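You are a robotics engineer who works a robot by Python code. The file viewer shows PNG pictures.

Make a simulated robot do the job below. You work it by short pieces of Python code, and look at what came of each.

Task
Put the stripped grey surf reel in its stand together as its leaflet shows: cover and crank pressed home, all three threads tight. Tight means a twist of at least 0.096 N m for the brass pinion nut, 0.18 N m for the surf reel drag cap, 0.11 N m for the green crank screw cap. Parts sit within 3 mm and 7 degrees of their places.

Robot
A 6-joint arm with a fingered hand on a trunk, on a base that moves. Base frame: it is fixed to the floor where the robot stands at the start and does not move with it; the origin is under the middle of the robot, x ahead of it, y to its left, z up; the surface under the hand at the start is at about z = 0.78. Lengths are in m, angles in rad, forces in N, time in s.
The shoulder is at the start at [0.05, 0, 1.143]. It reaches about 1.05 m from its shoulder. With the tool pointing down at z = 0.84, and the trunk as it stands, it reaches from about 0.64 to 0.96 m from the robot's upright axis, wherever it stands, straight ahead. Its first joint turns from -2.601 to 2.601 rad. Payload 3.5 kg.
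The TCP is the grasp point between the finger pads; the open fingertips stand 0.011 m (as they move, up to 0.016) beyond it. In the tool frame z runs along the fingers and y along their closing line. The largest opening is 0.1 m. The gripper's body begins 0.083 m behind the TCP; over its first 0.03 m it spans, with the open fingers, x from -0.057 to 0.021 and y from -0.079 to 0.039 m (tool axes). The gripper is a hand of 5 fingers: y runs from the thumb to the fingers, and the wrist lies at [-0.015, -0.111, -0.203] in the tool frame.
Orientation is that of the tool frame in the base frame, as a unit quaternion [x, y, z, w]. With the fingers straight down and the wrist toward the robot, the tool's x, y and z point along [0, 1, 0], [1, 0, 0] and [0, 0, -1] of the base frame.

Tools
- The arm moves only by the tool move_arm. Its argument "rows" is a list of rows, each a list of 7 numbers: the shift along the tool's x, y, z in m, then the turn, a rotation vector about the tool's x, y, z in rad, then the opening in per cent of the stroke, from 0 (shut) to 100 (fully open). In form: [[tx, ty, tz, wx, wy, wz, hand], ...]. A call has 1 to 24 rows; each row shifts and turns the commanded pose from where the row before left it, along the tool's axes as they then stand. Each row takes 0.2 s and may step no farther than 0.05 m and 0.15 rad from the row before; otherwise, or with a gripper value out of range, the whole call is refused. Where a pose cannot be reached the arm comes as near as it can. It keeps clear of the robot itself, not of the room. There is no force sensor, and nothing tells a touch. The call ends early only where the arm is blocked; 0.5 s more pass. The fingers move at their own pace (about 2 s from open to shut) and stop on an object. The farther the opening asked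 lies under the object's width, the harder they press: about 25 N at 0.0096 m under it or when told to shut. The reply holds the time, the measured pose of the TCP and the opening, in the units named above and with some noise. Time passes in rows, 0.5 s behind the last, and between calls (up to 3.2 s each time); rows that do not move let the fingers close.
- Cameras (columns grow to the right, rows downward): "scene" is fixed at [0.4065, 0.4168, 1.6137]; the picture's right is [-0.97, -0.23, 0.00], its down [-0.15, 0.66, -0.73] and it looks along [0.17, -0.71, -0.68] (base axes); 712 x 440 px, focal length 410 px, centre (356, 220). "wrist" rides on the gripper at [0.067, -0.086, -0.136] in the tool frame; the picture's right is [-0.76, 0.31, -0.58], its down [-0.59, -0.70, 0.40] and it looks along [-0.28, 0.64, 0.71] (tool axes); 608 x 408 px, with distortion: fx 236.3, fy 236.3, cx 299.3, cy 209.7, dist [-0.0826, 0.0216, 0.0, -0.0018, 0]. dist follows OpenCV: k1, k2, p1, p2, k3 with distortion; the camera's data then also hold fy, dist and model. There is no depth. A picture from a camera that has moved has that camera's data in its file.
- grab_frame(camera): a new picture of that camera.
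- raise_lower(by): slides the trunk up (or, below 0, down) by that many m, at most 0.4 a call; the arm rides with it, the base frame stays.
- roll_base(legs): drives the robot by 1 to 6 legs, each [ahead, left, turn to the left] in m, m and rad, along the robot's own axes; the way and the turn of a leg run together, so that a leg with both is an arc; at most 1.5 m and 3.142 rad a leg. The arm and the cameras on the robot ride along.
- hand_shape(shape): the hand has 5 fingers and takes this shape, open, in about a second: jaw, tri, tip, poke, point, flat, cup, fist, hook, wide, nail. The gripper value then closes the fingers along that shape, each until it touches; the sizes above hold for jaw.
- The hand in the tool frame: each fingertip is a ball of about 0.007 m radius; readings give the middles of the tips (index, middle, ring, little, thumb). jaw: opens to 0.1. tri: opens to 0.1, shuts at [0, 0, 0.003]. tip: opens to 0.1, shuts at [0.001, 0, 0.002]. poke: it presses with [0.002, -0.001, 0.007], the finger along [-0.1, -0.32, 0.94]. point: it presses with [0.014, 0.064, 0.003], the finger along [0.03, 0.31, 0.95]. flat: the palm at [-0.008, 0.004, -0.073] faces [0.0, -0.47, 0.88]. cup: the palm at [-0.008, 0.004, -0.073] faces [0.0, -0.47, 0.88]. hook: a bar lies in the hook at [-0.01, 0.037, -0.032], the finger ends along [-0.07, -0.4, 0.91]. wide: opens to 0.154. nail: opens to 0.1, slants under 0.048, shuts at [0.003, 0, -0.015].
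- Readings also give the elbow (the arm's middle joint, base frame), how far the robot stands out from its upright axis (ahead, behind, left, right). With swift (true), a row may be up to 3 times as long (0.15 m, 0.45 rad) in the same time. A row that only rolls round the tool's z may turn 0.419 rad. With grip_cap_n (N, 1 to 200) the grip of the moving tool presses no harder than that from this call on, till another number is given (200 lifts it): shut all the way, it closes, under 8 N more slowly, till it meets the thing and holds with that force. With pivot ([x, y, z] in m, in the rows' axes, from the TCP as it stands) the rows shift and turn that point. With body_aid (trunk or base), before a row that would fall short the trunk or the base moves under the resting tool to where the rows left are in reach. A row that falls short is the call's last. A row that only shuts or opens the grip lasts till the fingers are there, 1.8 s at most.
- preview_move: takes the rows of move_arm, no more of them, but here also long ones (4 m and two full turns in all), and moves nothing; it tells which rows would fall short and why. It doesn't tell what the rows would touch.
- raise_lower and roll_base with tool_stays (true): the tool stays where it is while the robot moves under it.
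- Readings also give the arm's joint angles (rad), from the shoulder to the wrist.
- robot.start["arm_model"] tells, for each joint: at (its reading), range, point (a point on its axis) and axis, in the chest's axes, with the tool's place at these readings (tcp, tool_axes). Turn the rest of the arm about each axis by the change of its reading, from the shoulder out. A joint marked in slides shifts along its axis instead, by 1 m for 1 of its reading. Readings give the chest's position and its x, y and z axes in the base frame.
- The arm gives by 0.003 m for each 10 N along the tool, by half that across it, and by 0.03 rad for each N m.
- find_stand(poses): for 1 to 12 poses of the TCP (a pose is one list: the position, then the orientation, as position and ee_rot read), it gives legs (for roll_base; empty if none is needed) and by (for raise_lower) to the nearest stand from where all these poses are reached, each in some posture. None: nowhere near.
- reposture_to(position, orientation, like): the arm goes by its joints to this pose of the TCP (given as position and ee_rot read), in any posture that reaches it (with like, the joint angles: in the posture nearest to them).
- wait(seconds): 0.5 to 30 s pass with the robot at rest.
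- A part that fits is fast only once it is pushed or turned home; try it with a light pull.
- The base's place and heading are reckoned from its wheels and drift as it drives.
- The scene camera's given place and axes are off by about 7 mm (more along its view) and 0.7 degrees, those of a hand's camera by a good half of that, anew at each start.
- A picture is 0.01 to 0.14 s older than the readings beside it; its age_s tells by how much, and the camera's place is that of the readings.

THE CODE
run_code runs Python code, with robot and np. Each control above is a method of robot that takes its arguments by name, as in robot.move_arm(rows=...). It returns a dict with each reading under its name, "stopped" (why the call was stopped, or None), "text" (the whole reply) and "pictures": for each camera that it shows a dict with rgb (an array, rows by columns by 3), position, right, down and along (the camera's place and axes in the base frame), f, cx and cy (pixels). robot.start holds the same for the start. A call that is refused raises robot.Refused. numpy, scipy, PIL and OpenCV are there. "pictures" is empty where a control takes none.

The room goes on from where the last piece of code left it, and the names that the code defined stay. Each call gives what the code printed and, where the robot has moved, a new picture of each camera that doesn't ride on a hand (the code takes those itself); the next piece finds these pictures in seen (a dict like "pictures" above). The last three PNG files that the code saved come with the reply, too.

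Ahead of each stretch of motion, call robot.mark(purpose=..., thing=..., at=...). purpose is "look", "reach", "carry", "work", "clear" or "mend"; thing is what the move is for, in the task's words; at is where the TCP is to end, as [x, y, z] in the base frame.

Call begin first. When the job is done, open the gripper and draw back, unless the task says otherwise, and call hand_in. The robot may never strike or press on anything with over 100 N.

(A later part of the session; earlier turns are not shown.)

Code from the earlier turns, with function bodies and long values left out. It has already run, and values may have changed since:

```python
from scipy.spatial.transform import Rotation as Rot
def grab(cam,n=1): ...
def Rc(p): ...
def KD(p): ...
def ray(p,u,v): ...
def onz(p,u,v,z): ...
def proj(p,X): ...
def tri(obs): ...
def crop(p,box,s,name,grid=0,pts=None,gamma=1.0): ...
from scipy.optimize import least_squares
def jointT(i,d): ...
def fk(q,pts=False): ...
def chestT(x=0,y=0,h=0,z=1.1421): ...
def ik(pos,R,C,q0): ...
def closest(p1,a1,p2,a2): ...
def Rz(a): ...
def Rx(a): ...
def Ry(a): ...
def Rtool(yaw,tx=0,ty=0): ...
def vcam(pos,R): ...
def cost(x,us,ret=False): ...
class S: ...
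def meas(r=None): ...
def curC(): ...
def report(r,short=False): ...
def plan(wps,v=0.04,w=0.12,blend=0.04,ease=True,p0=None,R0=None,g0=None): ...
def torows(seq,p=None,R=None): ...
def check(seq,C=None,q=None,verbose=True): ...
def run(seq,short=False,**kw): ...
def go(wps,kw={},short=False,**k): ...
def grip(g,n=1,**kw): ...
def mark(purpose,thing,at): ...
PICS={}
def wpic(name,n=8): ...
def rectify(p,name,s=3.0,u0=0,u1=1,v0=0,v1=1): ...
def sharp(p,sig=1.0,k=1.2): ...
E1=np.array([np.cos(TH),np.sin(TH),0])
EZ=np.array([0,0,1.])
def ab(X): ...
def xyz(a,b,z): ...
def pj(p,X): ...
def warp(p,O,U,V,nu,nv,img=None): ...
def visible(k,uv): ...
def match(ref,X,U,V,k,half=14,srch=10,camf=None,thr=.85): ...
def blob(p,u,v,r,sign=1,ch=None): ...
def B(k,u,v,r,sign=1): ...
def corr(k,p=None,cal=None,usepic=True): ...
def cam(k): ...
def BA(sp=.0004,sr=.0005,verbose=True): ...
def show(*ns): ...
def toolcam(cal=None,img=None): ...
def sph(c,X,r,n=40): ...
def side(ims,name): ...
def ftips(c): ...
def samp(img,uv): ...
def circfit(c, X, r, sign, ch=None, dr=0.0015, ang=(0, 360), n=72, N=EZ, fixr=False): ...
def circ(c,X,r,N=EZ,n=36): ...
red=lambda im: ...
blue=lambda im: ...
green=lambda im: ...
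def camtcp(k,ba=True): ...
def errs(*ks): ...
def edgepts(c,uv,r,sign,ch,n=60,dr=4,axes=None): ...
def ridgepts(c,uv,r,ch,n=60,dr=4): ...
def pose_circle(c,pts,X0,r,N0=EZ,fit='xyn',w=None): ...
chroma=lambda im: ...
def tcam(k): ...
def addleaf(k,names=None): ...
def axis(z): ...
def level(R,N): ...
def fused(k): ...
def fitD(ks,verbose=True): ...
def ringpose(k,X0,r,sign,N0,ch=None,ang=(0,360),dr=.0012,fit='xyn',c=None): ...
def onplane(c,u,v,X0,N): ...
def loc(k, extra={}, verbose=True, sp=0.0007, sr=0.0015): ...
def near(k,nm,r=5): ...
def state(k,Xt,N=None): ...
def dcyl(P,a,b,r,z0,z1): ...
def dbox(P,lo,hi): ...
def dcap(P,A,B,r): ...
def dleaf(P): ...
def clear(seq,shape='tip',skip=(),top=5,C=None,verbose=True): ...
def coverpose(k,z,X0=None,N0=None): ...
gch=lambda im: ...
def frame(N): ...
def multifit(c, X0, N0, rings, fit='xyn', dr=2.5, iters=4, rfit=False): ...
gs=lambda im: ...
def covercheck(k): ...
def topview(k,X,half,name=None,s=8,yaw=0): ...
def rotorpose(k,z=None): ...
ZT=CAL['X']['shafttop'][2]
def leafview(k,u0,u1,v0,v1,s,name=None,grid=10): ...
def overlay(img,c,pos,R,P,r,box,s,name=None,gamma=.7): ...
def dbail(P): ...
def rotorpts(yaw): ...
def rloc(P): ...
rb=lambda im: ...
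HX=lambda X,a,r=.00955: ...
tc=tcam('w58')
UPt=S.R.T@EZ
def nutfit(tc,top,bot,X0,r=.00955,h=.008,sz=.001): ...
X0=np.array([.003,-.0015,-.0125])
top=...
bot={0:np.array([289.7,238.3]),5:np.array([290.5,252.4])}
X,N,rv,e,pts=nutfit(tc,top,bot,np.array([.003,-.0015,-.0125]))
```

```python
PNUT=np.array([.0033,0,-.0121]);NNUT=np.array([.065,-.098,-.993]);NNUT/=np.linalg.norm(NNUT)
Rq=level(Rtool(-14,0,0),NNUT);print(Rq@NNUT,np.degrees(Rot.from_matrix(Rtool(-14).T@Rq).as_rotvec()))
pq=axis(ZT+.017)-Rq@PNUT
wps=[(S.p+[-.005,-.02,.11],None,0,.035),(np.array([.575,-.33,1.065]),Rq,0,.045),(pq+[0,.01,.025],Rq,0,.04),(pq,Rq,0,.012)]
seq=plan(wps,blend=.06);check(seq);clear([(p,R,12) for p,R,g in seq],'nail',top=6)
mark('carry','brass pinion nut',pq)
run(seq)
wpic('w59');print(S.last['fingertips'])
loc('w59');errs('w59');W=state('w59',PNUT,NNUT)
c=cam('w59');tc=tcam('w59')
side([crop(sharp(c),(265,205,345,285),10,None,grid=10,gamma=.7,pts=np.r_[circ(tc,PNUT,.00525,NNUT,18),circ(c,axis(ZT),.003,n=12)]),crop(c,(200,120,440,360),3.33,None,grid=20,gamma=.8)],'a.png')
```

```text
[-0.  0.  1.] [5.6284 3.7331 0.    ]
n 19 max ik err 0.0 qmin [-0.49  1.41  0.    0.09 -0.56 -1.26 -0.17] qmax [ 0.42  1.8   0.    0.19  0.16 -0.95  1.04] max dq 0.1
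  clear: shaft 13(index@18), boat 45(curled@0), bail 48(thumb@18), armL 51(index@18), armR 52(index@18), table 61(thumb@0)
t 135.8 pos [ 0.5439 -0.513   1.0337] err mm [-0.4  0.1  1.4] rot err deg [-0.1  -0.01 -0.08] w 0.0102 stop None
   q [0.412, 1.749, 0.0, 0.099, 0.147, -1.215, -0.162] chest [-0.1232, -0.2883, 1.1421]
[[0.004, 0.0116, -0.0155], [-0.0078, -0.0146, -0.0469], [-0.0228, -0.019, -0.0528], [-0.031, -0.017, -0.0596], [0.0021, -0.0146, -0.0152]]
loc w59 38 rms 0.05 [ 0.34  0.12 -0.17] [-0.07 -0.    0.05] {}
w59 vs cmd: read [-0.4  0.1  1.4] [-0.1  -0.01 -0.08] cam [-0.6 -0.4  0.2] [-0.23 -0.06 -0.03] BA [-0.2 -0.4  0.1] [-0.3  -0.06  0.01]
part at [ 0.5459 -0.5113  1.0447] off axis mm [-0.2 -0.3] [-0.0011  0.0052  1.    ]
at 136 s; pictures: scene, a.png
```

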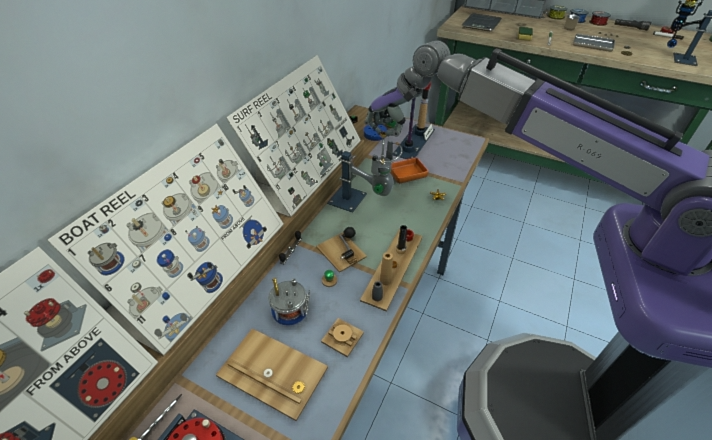

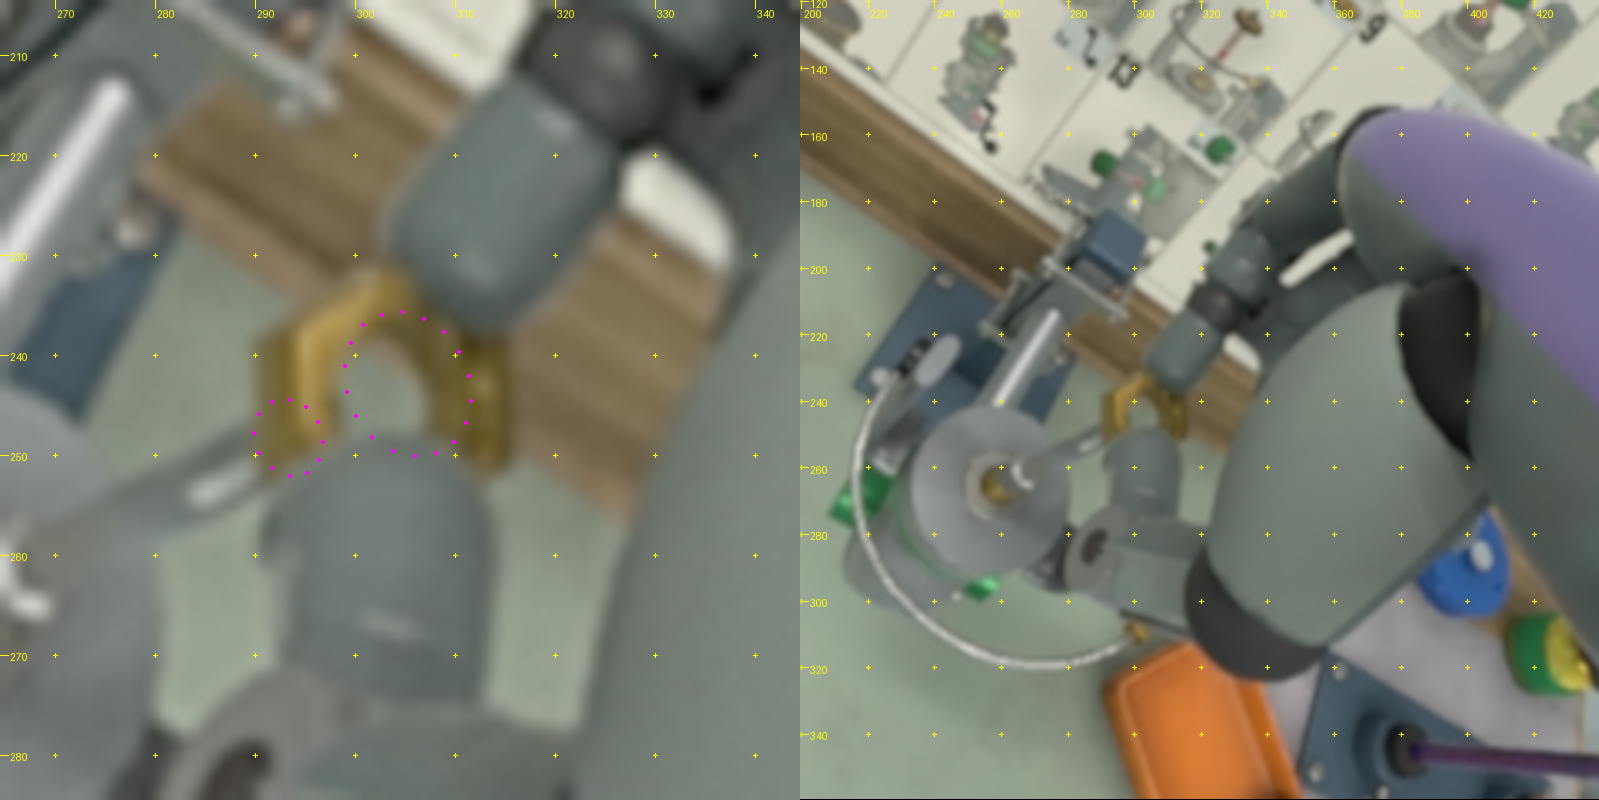

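```python
off=np.array([.0002,.0003,0])
for zt in(.992,.9865):
    p_=axis(zt)-Rq@PNUT+off;clear([(p_,Rq,12)],'nail',top=6);clear([(p_,Rq,21)],'nail',top=6)
p_=axis(.9925)-Rq@PNUT+off
mark('carry','brass pinion nut',p_)
go([(pq+off-[0,0,.016],Rq,0,.005),(p_,Rq,0,.009)],blend=0,short=True)
wpic('w60');print(S.last['fingertips'])
loc('w60');errs('w60');W=state('w60',PNUT,NNUT)
c=cam('w60');tc=tcam('w60')
side([crop(sharp(c),(265,205,345,285),10,None,grid=10,gamma=.7,pts=np.r_[circ(tc,PNUT,.00525,NNUT,18),circ(c,axis(.98),.00435,n=12)]),crop(c,(200,120,440,360),3.33,None,grid=20,gamma=.8)],'a.png')
```

```text
clear: shaft 3(index@0), bail 5(thumb@0), armR 14(curled@0), armL 27(index@0), disc 31(index@0), body 58(index@0)
  clear: bail 0(thumb@0), shaft 3(curled@0), armR 14(curled@0), armL 27(index@0), disc 30(index@0), body 58(index@0)
  clear: shaft 3(index@0), bail 4(thumb@0), armR 9(curled@0), disc 25(index@0), armL 27(index@0), body 53(index@0)
  clear: bail -0(thumb@0), shaft 3(curled@0), armR 9(curled@0), disc 25(index@0), armL 27(index@0), body 52(index@0)
t 138.1 pos [ 0.5442 -0.5118  0.9798] err mm [-0.3  1.  -0.5] rot err deg [-0.1  -0.01 -0.08] w 0.0102 stop None
[[0.004, 0.0116, -0.0155], [-0.0078, -0.0146, -0.0469], [-0.0228, -0.019, -0.0528], [-0.031, -0.017, -0.0596], [0.0021, -0.0146, -0.0152]]
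loc w60 34 rms 0.05 [ 0.29 -0.28  0.34] [-0.   -0.06 -0.04] {}
w60 vs cmd: read [-0.3  1.  -0.5] [-0.1  -0.01 -0.08] cam [-0.2  0.7 -0.4] [-0.3   0.04 -0.  ] BA [0.2 0.3 0. ] [-0.3  -0.02 -0.04]
part at [ 0.5465 -0.5102  0.9925] off axis mm [0.4 0.7] [-0.0004  0.0053  1.    ]
at 138 s; pictures: scene, a.png
```

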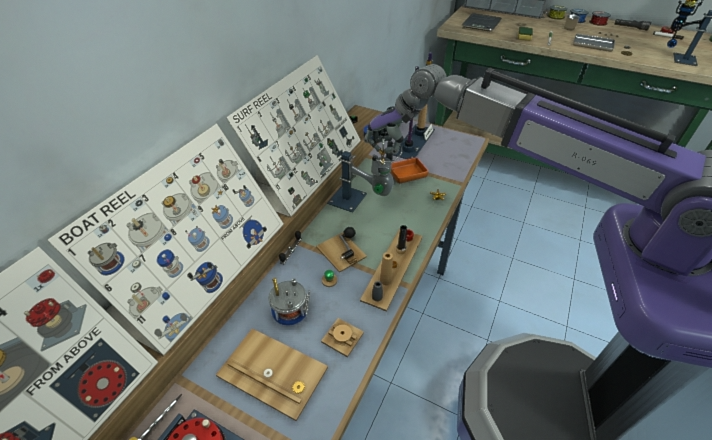

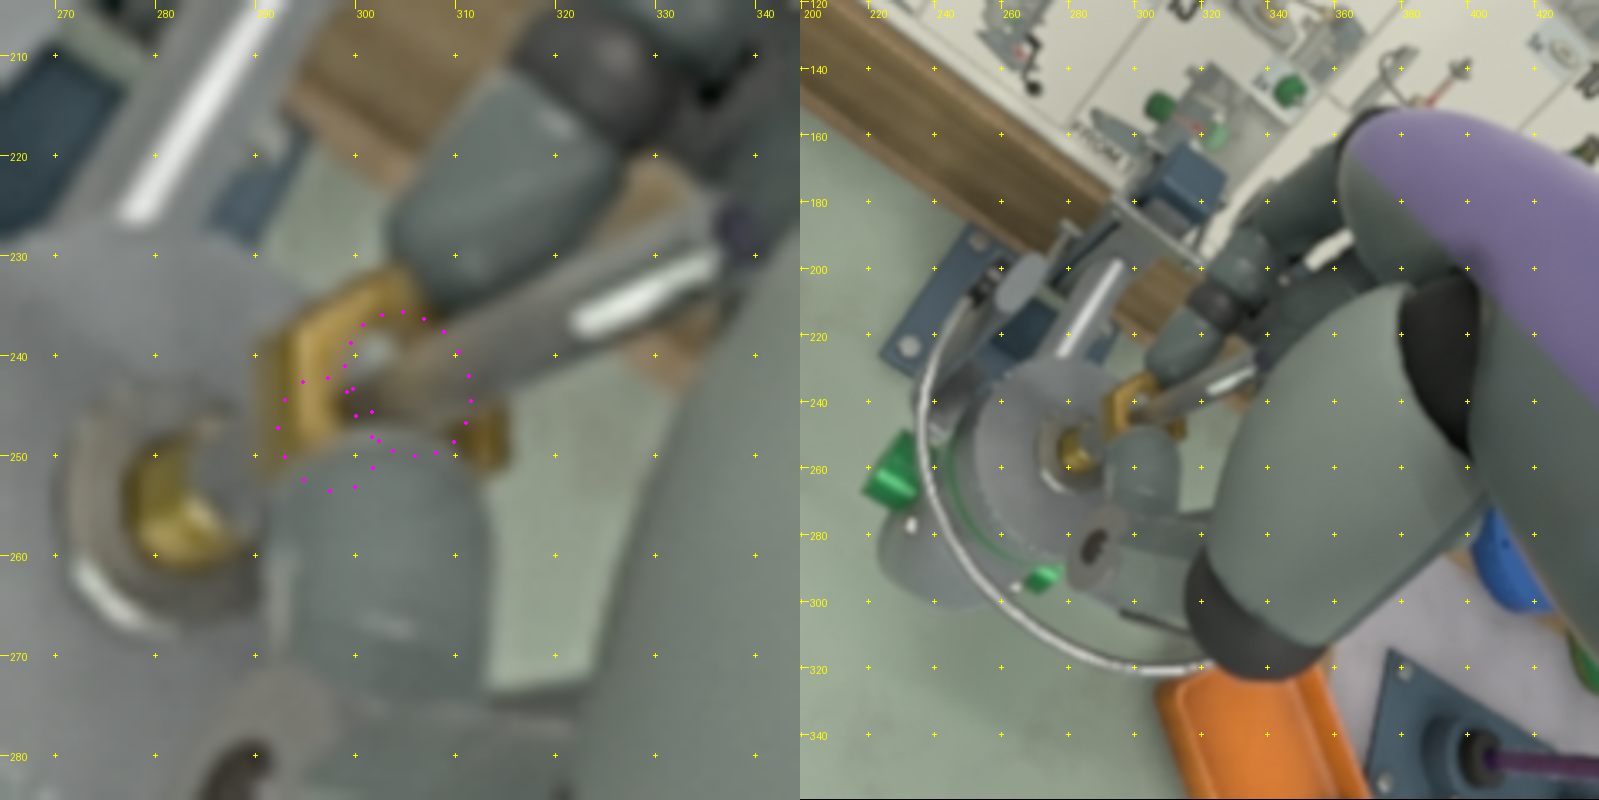

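```python
off=np.array([-.0001,-.0003,0])
p1=axis(.9895)-Rq@PNUT+off;p2=axis(.983)-Rq@PNUT+off
clear([(p2,Rq,12)],'nail',top=4);clear([(p2,Rq,21)],'nail',top=4)
mark('carry','brass pinion nut',p2)
run([(p1,Rq,0),((p1+p2)/2,Rq,0),(p2,Rq,0)],True)
wpic('w61');print(S.last['fingertips'])
loc('w61');errs('w61');W=state('w61',PNUT,NNUT)
c=cam('w61');tc=tcam('w61')
side([crop(sharp(c),(265,205,345,285),10,None,grid=10,gamma=.7,pts=np.r_[circ(tc,PNUT,.00525,NNUT,18),circ(c,axis(.98),.00435,n=12)]),crop(c,(200,120,440,360),3.33,None,grid=20,gamma=.8)],'a.png')
```

```text
clear: shaft 2(index@0), bail 4(thumb@0), armR 6(curled@0), disc 22(index@0)
  clear: bail -0(thumb@0), shaft 4(curled@0), armR 6(curled@0), disc 21(index@0)
t 139.1 pos [ 0.5437 -0.5132  0.972 ] err mm [-0.5  0.2  1.2] rot err deg [-0.16  0.08  0.09] w 0.0102 stop None
[[0.0045, 0.012, -0.014], [-0.0078, -0.0146, -0.0469], [-0.0228, -0.019, -0.0528], [-0.031, -0.017, -0.0596], [0.0021, -0.0146, -0.0152]]
loc w61 36 rms 0.05 [ 0.42  0.88 -0.08] [-0.02 -0.02  0.02] {}
w61 vs cmd: read [-0.5  0.2  1.2] [-0.16  0.08  0.09] cam [-0.4  0.   0.6] [-0.26  0.01 -0.03] BA [0.1 0.9 0.6] [-0.28 -0.01 -0.01]
part at [ 0.5461 -0.5103  0.9836] off axis mm [-0.   0.6] [-0.0001  0.0049  1.    ]
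at 139 s; pictures: scene, a.png
```

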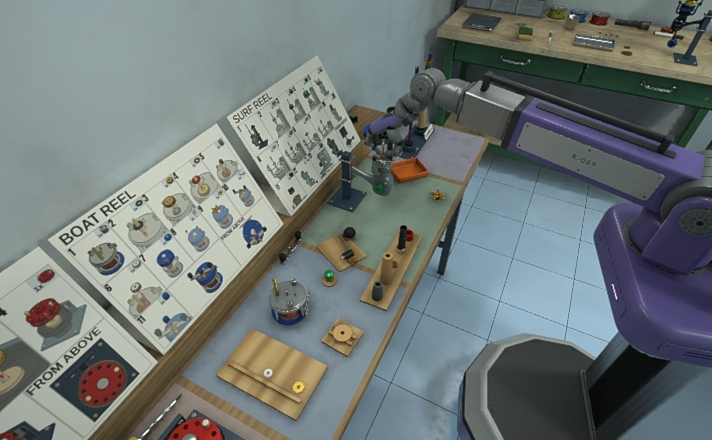

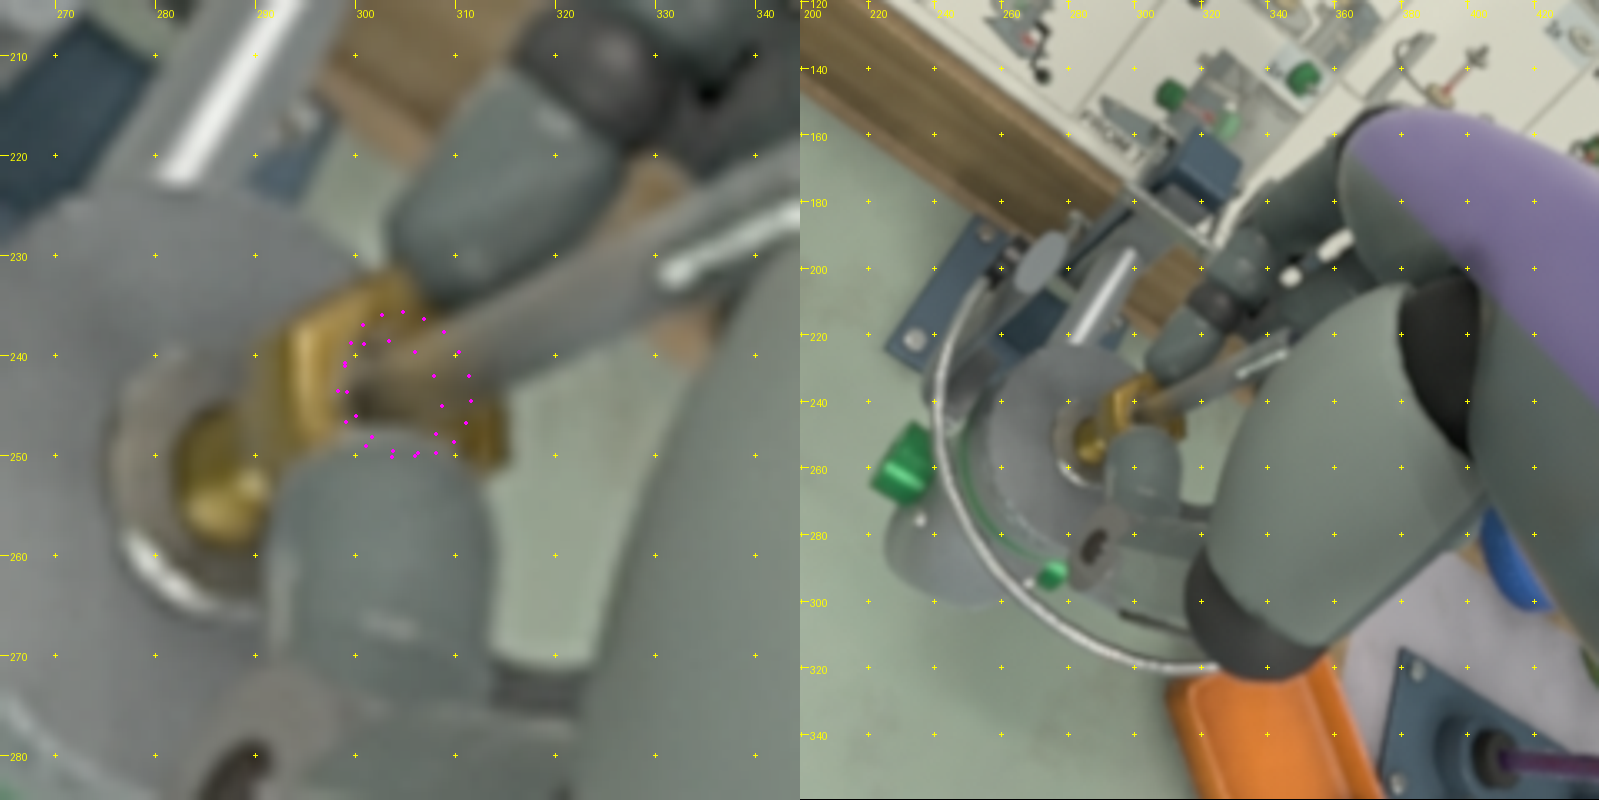

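```python
mark('clear','brass pinion nut',S.p)
grip(21,2)
wpic('w62');print(S.last['fingertips'])
loc('w62')
c=cam('w62')
def hexpts(c,z,a): return np.r_[pj(c,HX(axis(z),a))]
side([crop(sharp(c),(265,205,345,285),10,None,grid=10,gamma=.7,pts=np.r_[hexpts(c,.9745,16),hexpts(c,.9665,16)]),crop(c,(200,120,440,360),3.33,None,grid=20,gamma=.8)],'a.png')
```

```text
t 140.4 pos [ 0.545  -0.511   0.9714] err mm [0.8 2.4 0.6] rot err deg [-0.1  -0.01 -0.08] w 0.0208 stop None
[[0.003, 0.0182, -0.0131], [-0.0075, -0.0153, -0.0399], [-0.0231, -0.0188, -0.0483], [-0.0319, -0.0168, -0.0558], [0.0025, -0.0186, -0.0149]]
loc w62 35 rms 0.05 [-0.04  0.66  0.01] [ 0.03 -0.04 -0.01] {}
at 140 s; pictures: scene, a.png
```

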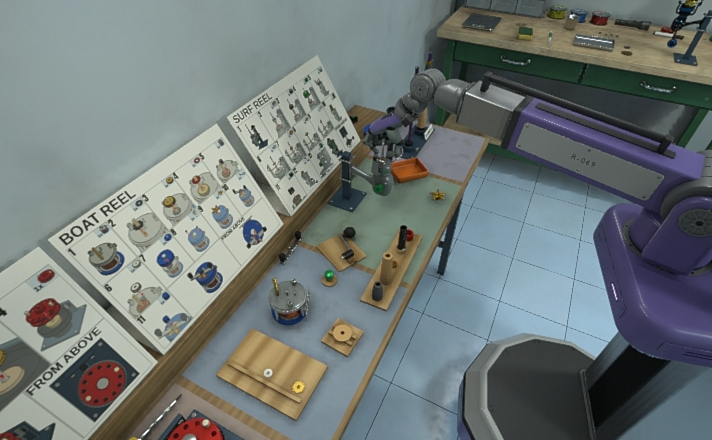

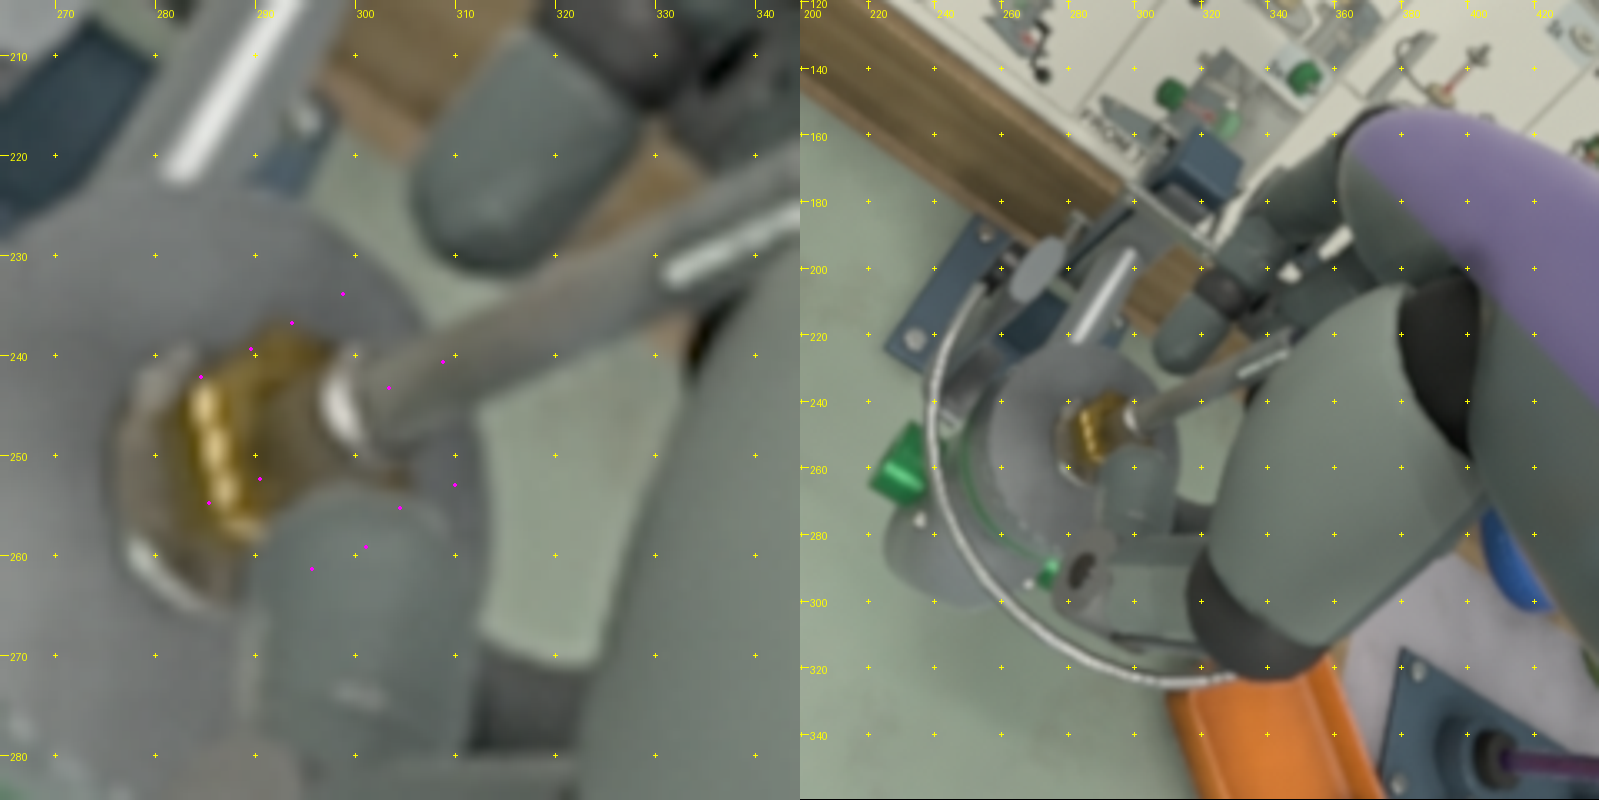

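```python
errs('w61','w62')
a=PICS['w61']['rgb'].mean(2);b=PICS['w62']['rgb'].mean(2)
im=np.dstack([a,b,b])
side([crop(im,(210,180,360,340),6,None,grid=20,gamma=.8),crop(sharp(PICS['w62']),(210,180,360,340),6,None,grid=20,gamma=.8)],'a.png')
```

```text
w61 vs cmd: read [-0.5  0.2  1.2] [-0.16  0.08  0.09] cam [-0.4  0.   0.6] [-0.26  0.01 -0.03] BA [0.1 0.9 0.6] [-0.28 -0.01 -0.01]
w62 vs cmd: read [0.8 2.4 0.6] [-0.1  -0.01 -0.08] cam [ 0.3 -0.  -0.1] [-0.33  0.06 -0.03] BA [ 0.4  0.7 -0.1] [-0.3   0.02 -0.03]
at 140 s; pictures: a.png
```

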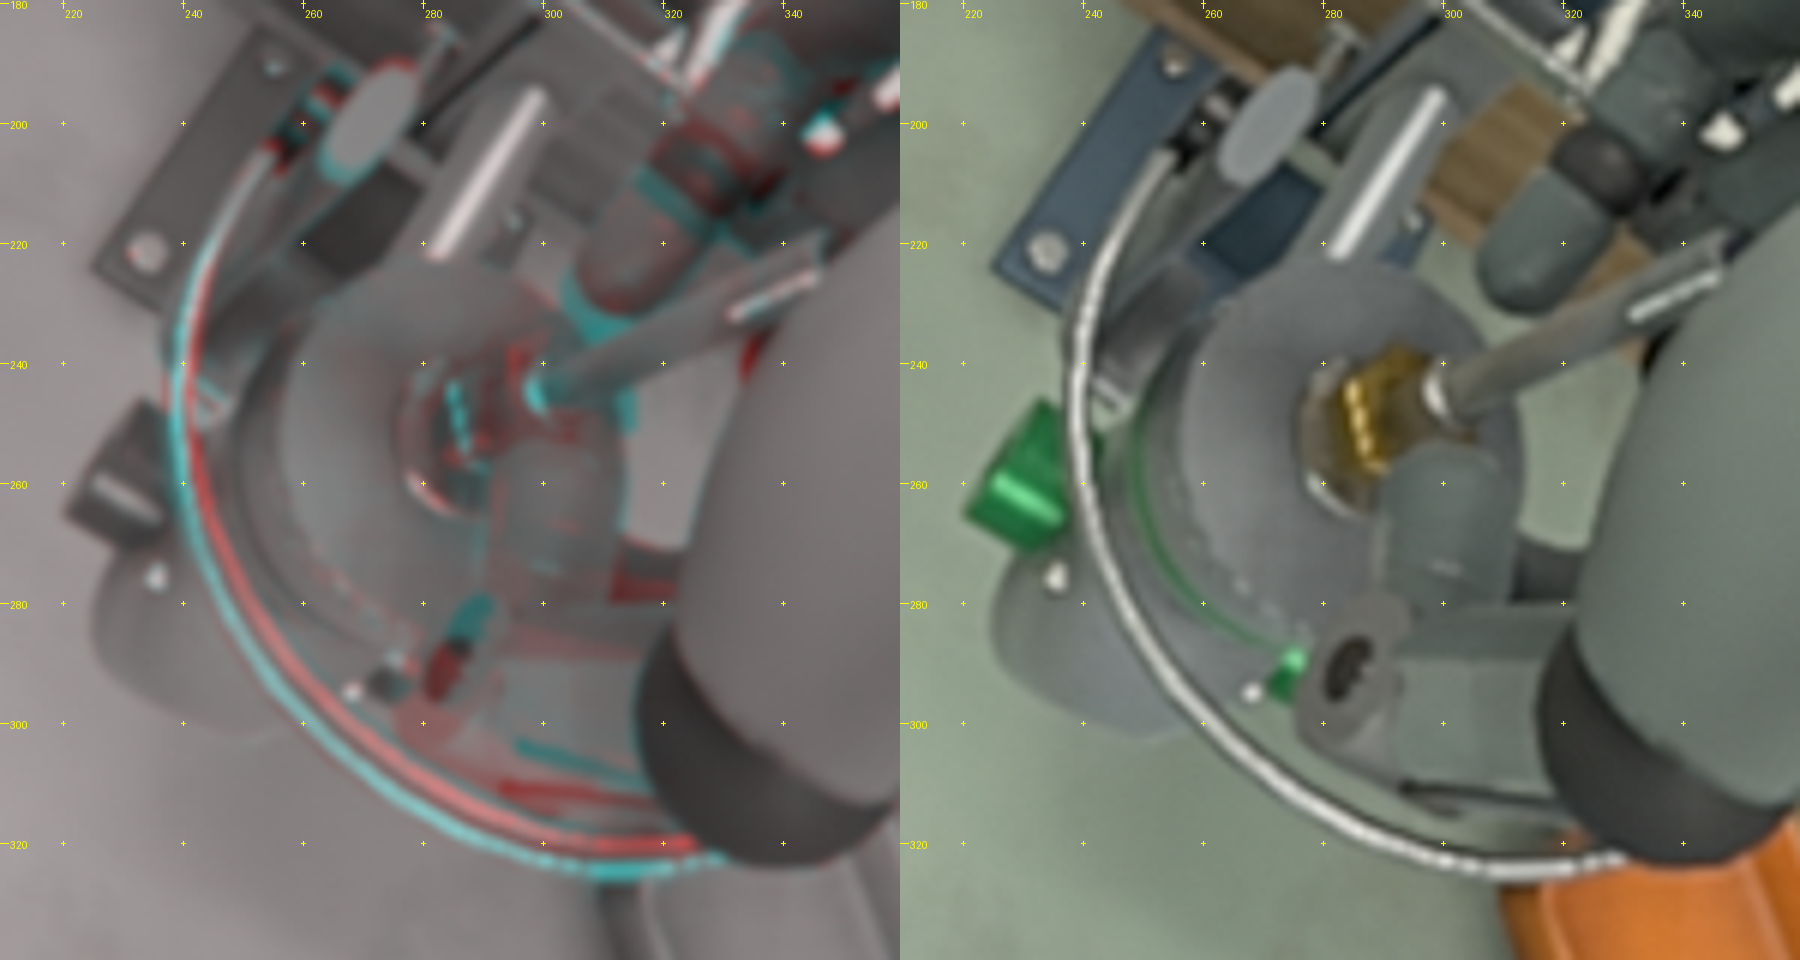

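```python
PTIP=np.array([0,-.0005,.003])
Rs0=Rtool(-14,0,4)
pup=axis(1.021)-Rs0@PTIP
mark('clear','brass pinion nut',pup)
p0=S.p.copy()
run([(p0+E1*.001,Rq,12)],True)
seq=plan([(p0+E1*.001+[0,0,.022],Rq,12,.012),(pup,Rs0,12,.018)],blend=.004);clear(seq,'nail',top=4)
run(seq,True)
r=robot.hand_shape(shape='tip');S.g=100;report(r,True)
wpic('w63');print(S.last['fingertips']);loc('w63');errs('w63')
c=cam('w63');PICS['S63']=grab('scene',8);cs=cam('S63')
for y in(-110.5,-104):
    rp=rotorpts(y);print(y,{n:pj(c,X)[0].round(1) for n,X in rp.items()},{n:pj(cs,X)[0].round(1) for n,X in rp.items()})
rp=np.array(list(rotorpts(-104).values()))
side([crop(sharp(c),(200,190,360,350),6,None,grid=20,gamma=.8,pts=pj(c,rp)),crop(sharp(c),(255,235,305,285),14,None,grid=10,gamma=.7,pts=np.r_[hexpts(c,.9665,16),hexpts(c,.9585,16)])],'a.png')
```

```text
t 141.1 pos [ 0.5451 -0.5135  0.9711] err mm [-0.1  0.1  0.3] rot err deg [-0.1  -0.01 -0.08] w 0.0167 stop None
  clear: shaft 2(thumb@0), bail 5(thumb@0), armR 11(curled@0), armL 27(index@0)
t 142.6 pos [ 0.5454 -0.5109  1.0244] err mm [-1.1  0.3  0.4] rot err deg [-0.08  0.01  0.1 ] w 0.0112 stop None
t 143.5 pos [ 0.5454 -0.5109  1.0239] err mm [-1.1  0.3 -0.1] rot err deg [-0.08  0.01  0.1 ] w 0.0958 stop None
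[[0.0001, 0.0535, 0.0002], [-0.0086, -0.0121, -0.0323], [-0.0244, -0.017, -0.0416], [-0.0328, -0.0161, -0.0492], [0.0012, -0.0552, 0.0022]]
loc w63 40 rms 0.05 [-0.77  0.16 -0.03] [-0.05 -0.    0.1 ] {}
w63 vs cmd: read [-1.1  0.3 -0.1] [-0.08  0.01  0.1 ] cam [0.  0.2 0.1] [-0.23  0.06  0.07] BA [-0.6  0.4  0.1] [-0.28  0.05  0.16]
-110.5 {'roller': array([311.8, 311.3]), 'hingeL': array([238.8, 230.6]), 'armR': array([318.6, 288.6]), 'armL': array([246.3, 231.8])} {'roller': array([397.2, 143.1]), 'hingeL': array([373.8, 158.1]), 'armR': array([390.1, 141.3]), 'armL': array([374.8, 155.4])}
-104 {'roller': array([315.9, 307.3]), 'hingeL': array([235.7, 235. ]), 'armR': array([320.2, 283.9]), 'armL': array([243.6, 235.7])} {'roller': array([395.9, 142.2]), 'hingeL': array([375.5, 158.6]), 'armR': array([388.6, 140.8]), 'armL': array([376.2, 155.9])}
at 144 s; pictures: scene, a.png
```

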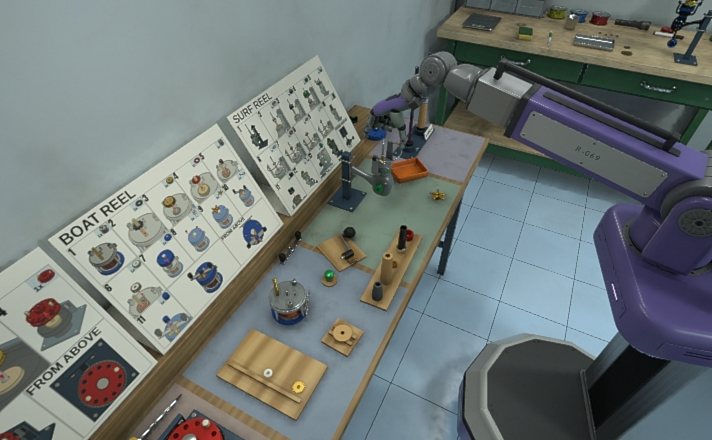

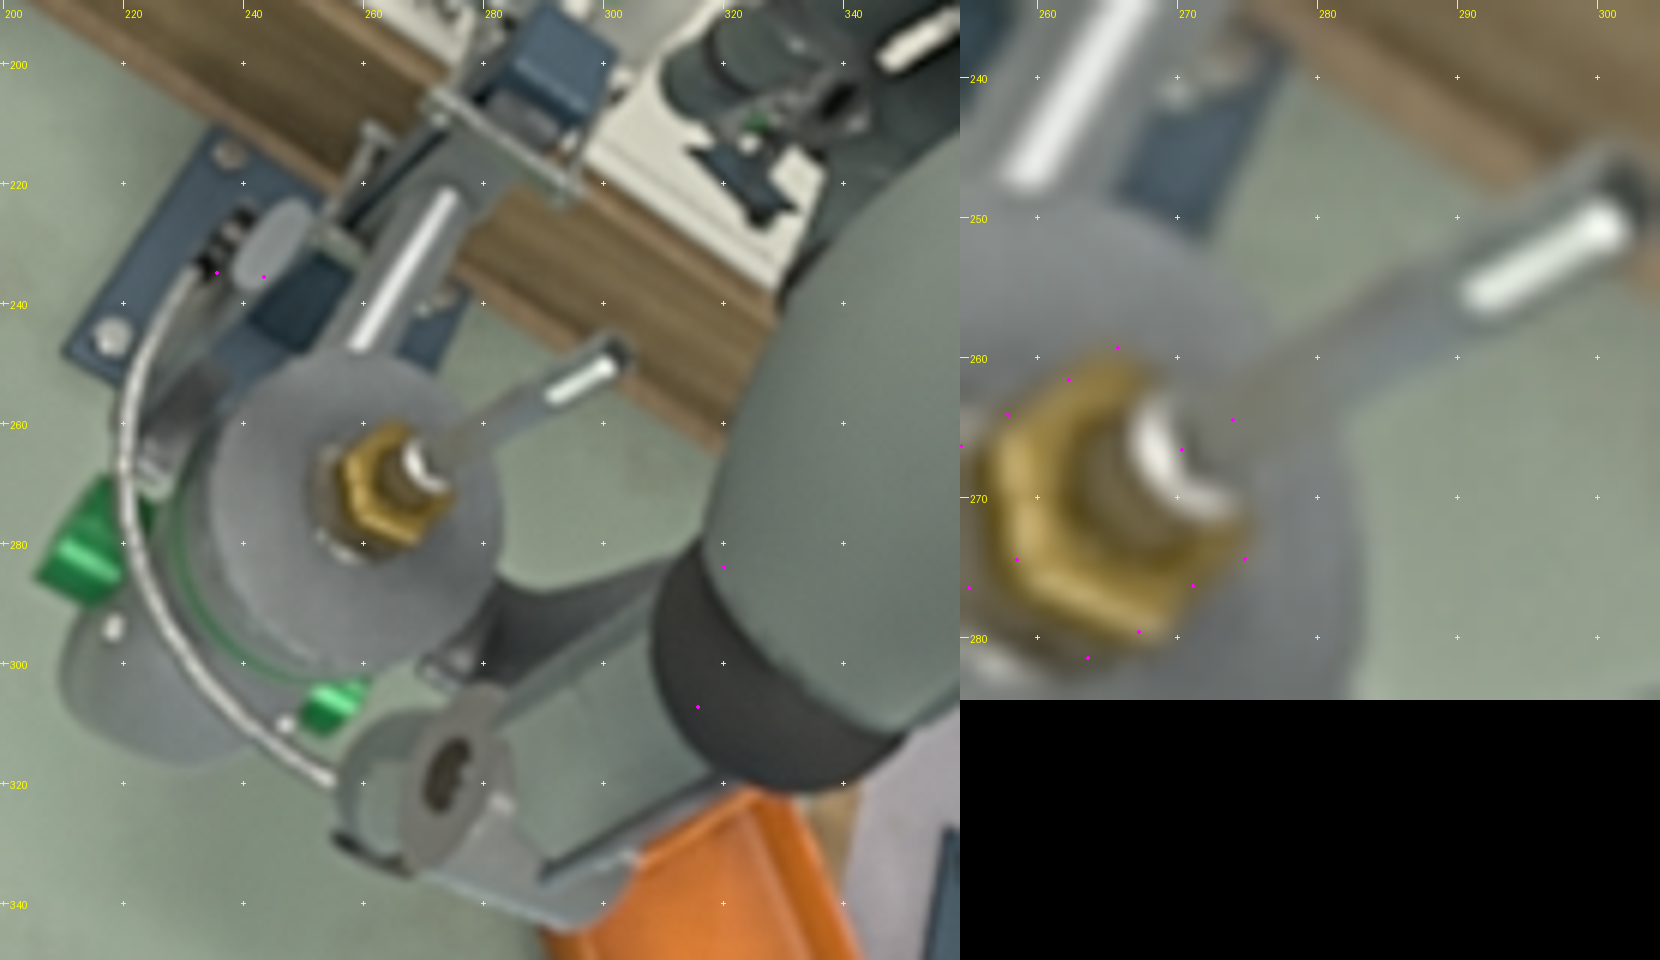

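```python
def spose(yaw,z=.9635,ty=4,tx=0,P=PTIP): 
    R=Rtool(-14+yaw,tx,ty);return axis(z)-R@P,R
pd,Rd=spose(2,.9645)
seq=plan([(S.p,Rd,24,.02),(pd+[0,0,.012],Rd,24,.015),(pd,Rd,24,.006)],blend=0,g0=24)
clear(seq,'tip',top=6)
for y in(-60,-30,30,60): print(y,end='');clear([(*spose(y),24)],'tip',top=5)
mark('reach','brass pinion nut',pd)
run([(S.p,S.R,24)]+seq,True)
wpic('w64');print(S.last['fingertips']);loc('w64');errs('w64')
c=cam('w64');tp,Rt=camtcp('w64');W=tp+PICS['w64']['tips'][[0,4]]@Rt.T;print(W,W.mean(0)-axis(.9635))
rp=np.array(list(rotorpts(-104).values()))
side([crop(sharp(c),(210,160,370,340),5,None,grid=20,gamma=.8,pts=pj(c,rp)),crop(sharp(c),(265,195,325,265),13,None,grid=10,gamma=.7,pts=np.r_[hexpts(c,.966,18),pj(c,W)])],'a.png')
```

```text
clear: shaft 2(curled@4), bail 2(thumb@6), disc 3(index@6), armR 3(curled@6), armL 26(index@4), body 30(index@6)
-60  clear: bail -1(thumb@0), disc 2(index@0), shaft 2(curled@0), armR 3(curled@0), armL 6(thumb@0)
-30  clear: bail 1(thumb@0), disc 2(index@0), shaft 2(curled@0), armR 2(curled@0), armL 21(thumb@0)
30  clear: bail 0(thumb@0), armR 1(curled@0), disc 2(index@0), shaft 2(curled@0), armL 15(index@0)
60  clear: armR -3(thumb@0), bail -2(thumb@0), disc 2(index@0), shaft 2(curled@0), armL 3(index@0)
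t 147.1 pos [ 0.5455 -0.5102  0.9698] err mm [-1.1  1.   2.3] rot err deg [-0.15  0.2  -0.26] w 0.0258 stop None
[[-0.0008, 0.0183, 0.0044], [-0.0086, -0.0121, -0.0323], [-0.0244, -0.017, -0.0416], [-0.0328, -0.0161, -0.0492], [0.0004, -0.02, 0.0031]]
loc w64 34 rms 0.06 [ 1.21  0.07 -0.34] [-0.05 -0.05 -0.09] {}
w64 vs cmd: read [-1.1  1.   2.3] [-0.15  0.2  -0.26] cam [-1.   0.4  1.1] [-0.21  0.16 -0.24] BA [0.2 0.2 0.9] [-0.26  0.11 -0.33]
[[ 0.5645 -0.5154  0.9639]
 [ 0.5274 -0.5062  0.9653]] [-0.0002  0.0001  0.0011]
at 147 s; pictures: scene, a.png
```

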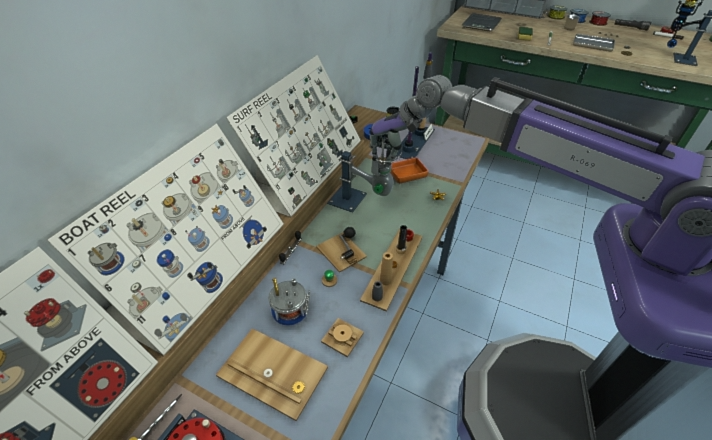

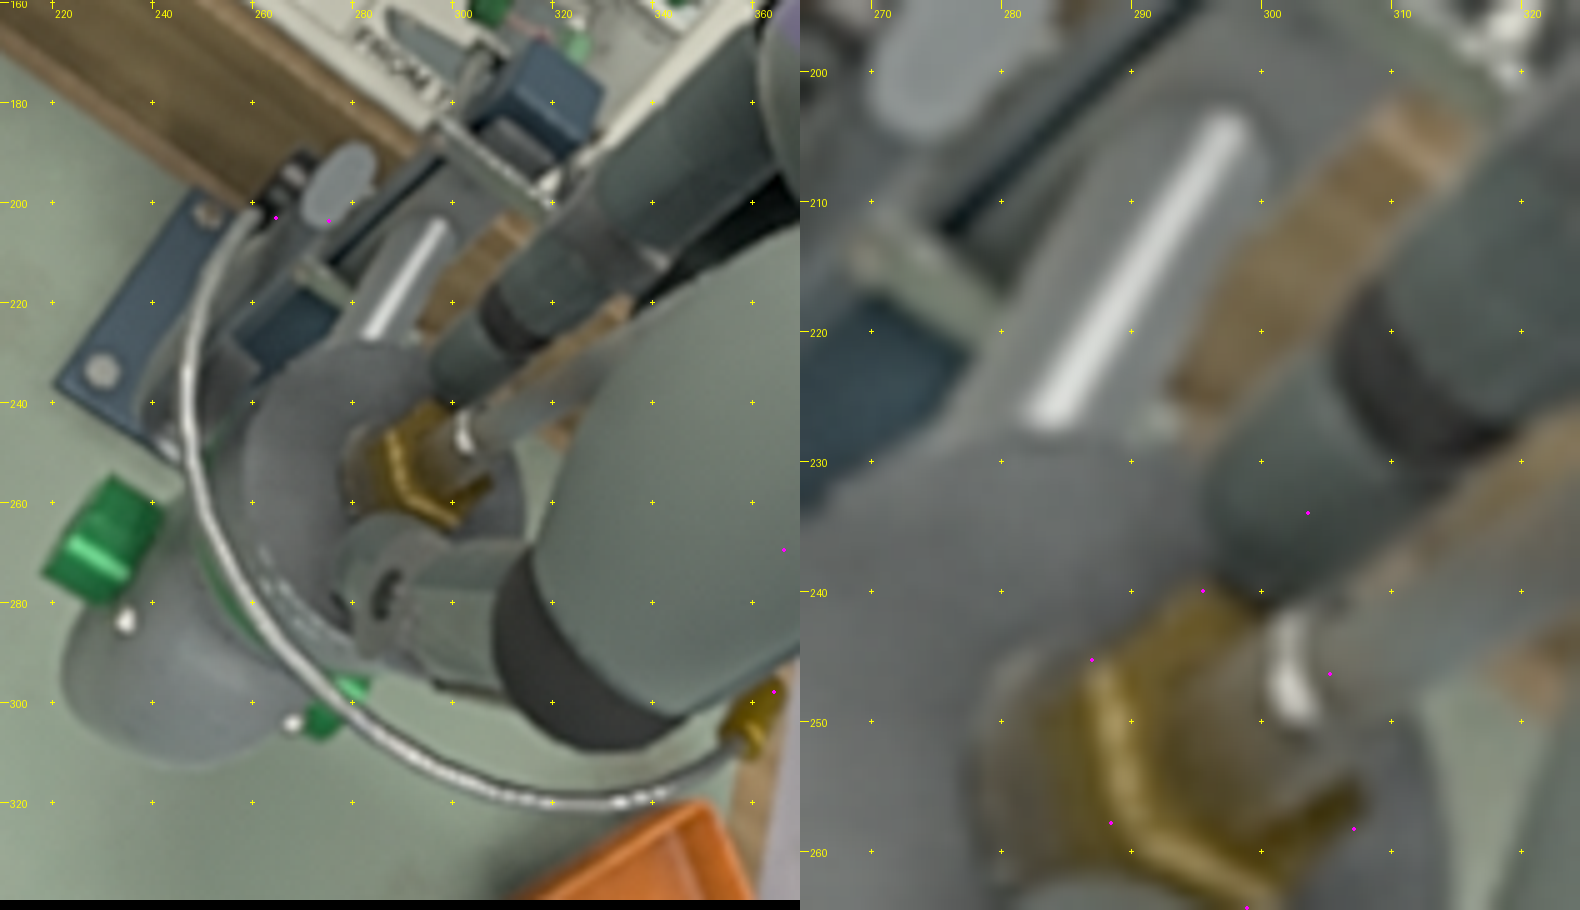

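```python
def stroke(y0,y1,g,z0=.963,z1=None,step=14,**k):
    z1=z0 if z1 is None else z1;n=int(np.ceil(abs(y1-y0)/step))
    return [(*spose(y0+(y1-y0)*t,z0+(z1-z0)*t,**k),g) for t in np.arange(1,n+1)/n]
rw=torows(stroke(2,-58,0),*spose(2,.963));print(np.round(rw,4))
def nutpic(k,z=.966):
    wpic(k);print(S.last['fingertips'][0],S.last['fingertips'][4]);loc(k);errs(k)
    c=cam(k);tp,Rt=camtcp(k);W=tp+PICS[k]['tips'][[0,4]]@Rt.T;print('tips',W.round(4).tolist(),((W.mean(0)-axis(0))*1e3).round(1))
    rp=np.array(list(rotorpts(-104).values()))
    side([crop(sharp(c),(210,160,390,340),5,None,grid=20,gamma=.8,pts=pj(c,rp)),crop(sharp(c),(265,215,325,285),13,None,grid=10,gamma=.7,pts=np.r_[circ(c,axis(z),.00955,n=24),pj(c,W)])],'a.png')
```

```text
[[-0.0001 -0.0001 -0.     -0.0146  0.      0.2089  0.    ]
 [-0.0001 -0.0001 -0.     -0.0146 -0.      0.2089  0.    ]
 [-0.0001 -0.0001 -0.     -0.0146  0.      0.2089  0.    ]
 [-0.0001 -0.0001 -0.     -0.0146  0.      0.2089  0.    ]
 [-0.0001 -0.0001 -0.     -0.0146  0.      0.2089  0.    ]]
at 147 s; pictures: none, as the robot has not moved
```

```python
def stroke(y0,y1,g,z0=.963,z1=None,step=8.4,**k):
    z1=z0 if z1 is None else z1;n=int(np.ceil(abs(y1-y0)/step))
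    return [(*spose(y0+(y1-y0)*t,z0+(z1-z0)*t,**k),g) for t in np.arange(1,n+1)/n]
mark('work','brass pinion nut',spose(-56,.9626)[0])
run([(*spose(5,.9628),24),(*spose(5,.9628),0)],True,grip_cap_n=12)
nutpic('w65')
```

```text
t 148.4 pos [ 0.5467 -0.5104  0.9661] err mm [0.1 0.8 0.3] rot err deg [-0.04 -0.24 -0.34] w 0.0167 stop None
[0.0004, 0.0121, 0.0032] [-0.0003, -0.0156, 0.0025]
loc w65 37 rms 0.05 [ 0.52  0.23 -0.12] [-0.08  0.01  0.03] {}
w65 vs cmd: read [0.1 0.8 0.3] [-0.04 -0.24 -0.34] cam [-0.1  0.3  0.6] [-0.08 -0.37 -0.37] BA [0.4 0.4 0.6] [-0.16 -0.35 -0.34]
tips [[0.5591, -0.5121, 0.9633], [0.5316, -0.5084, 0.9637]] [ -0.8   0.7 963.5]
at 148 s; pictures: scene, a.png
```

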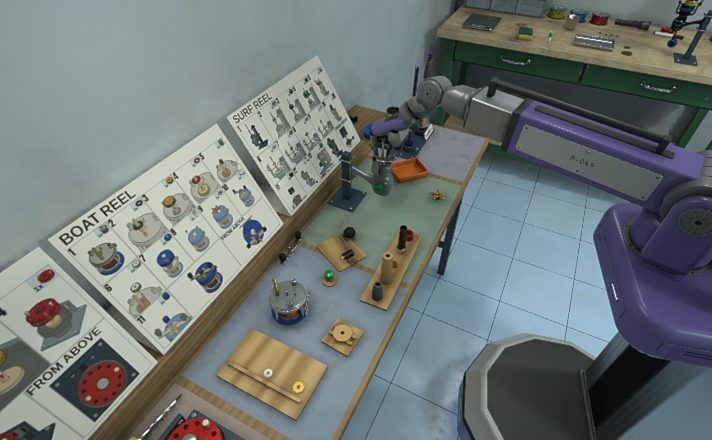

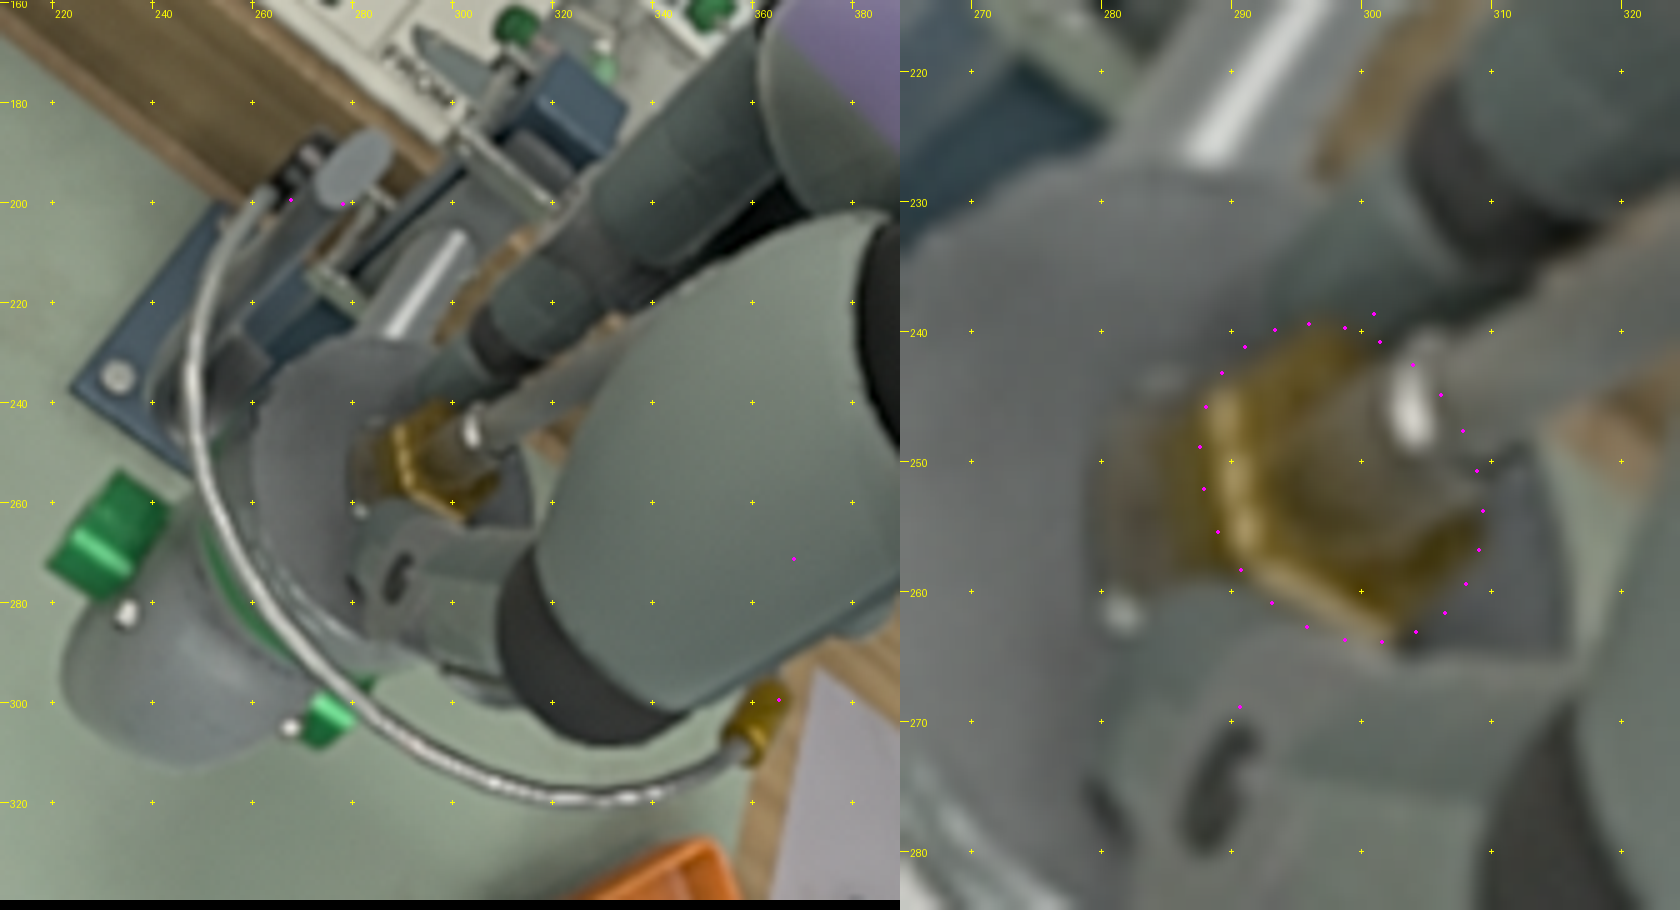

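```python
run(stroke(5,-56,0,.9628,.9626),False)
nutpic('w66')
```

```text
t 150.7 pos [ 0.545  -0.5111  0.9665] err mm [-1.1  0.4  0.9] rot err deg [-0.33 -0.13 -0.07] w 0.0135 stop None
   q [0.225, 1.614, 0.0, 0.089, -0.532, -1.223, 1.105] chest [-0.1234, -0.2881, 1.1422]
[0.0024, 0.0128, 0.0025] [-0.0003, -0.0155, 0.0017]
loc w66 30 rms 0.09 [-0.64 -1.02  0.78] [-0.08 -0.02  0.03] {}
w66 vs cmd: read [-1.1  0.4  0.9] [-0.33 -0.13 -0.07] cam [-0.   1.7  0. ] [-0.24 -0.   -0.18] BA [-0.5  0.5  1. ] [-0.32 -0.03 -0.15]
tips [[0.5523, -0.5221, 0.9643], [0.5401, -0.4964, 0.9648]] [  0.1   1.6 964.5]
at 151 s; pictures: scene, a.png
```

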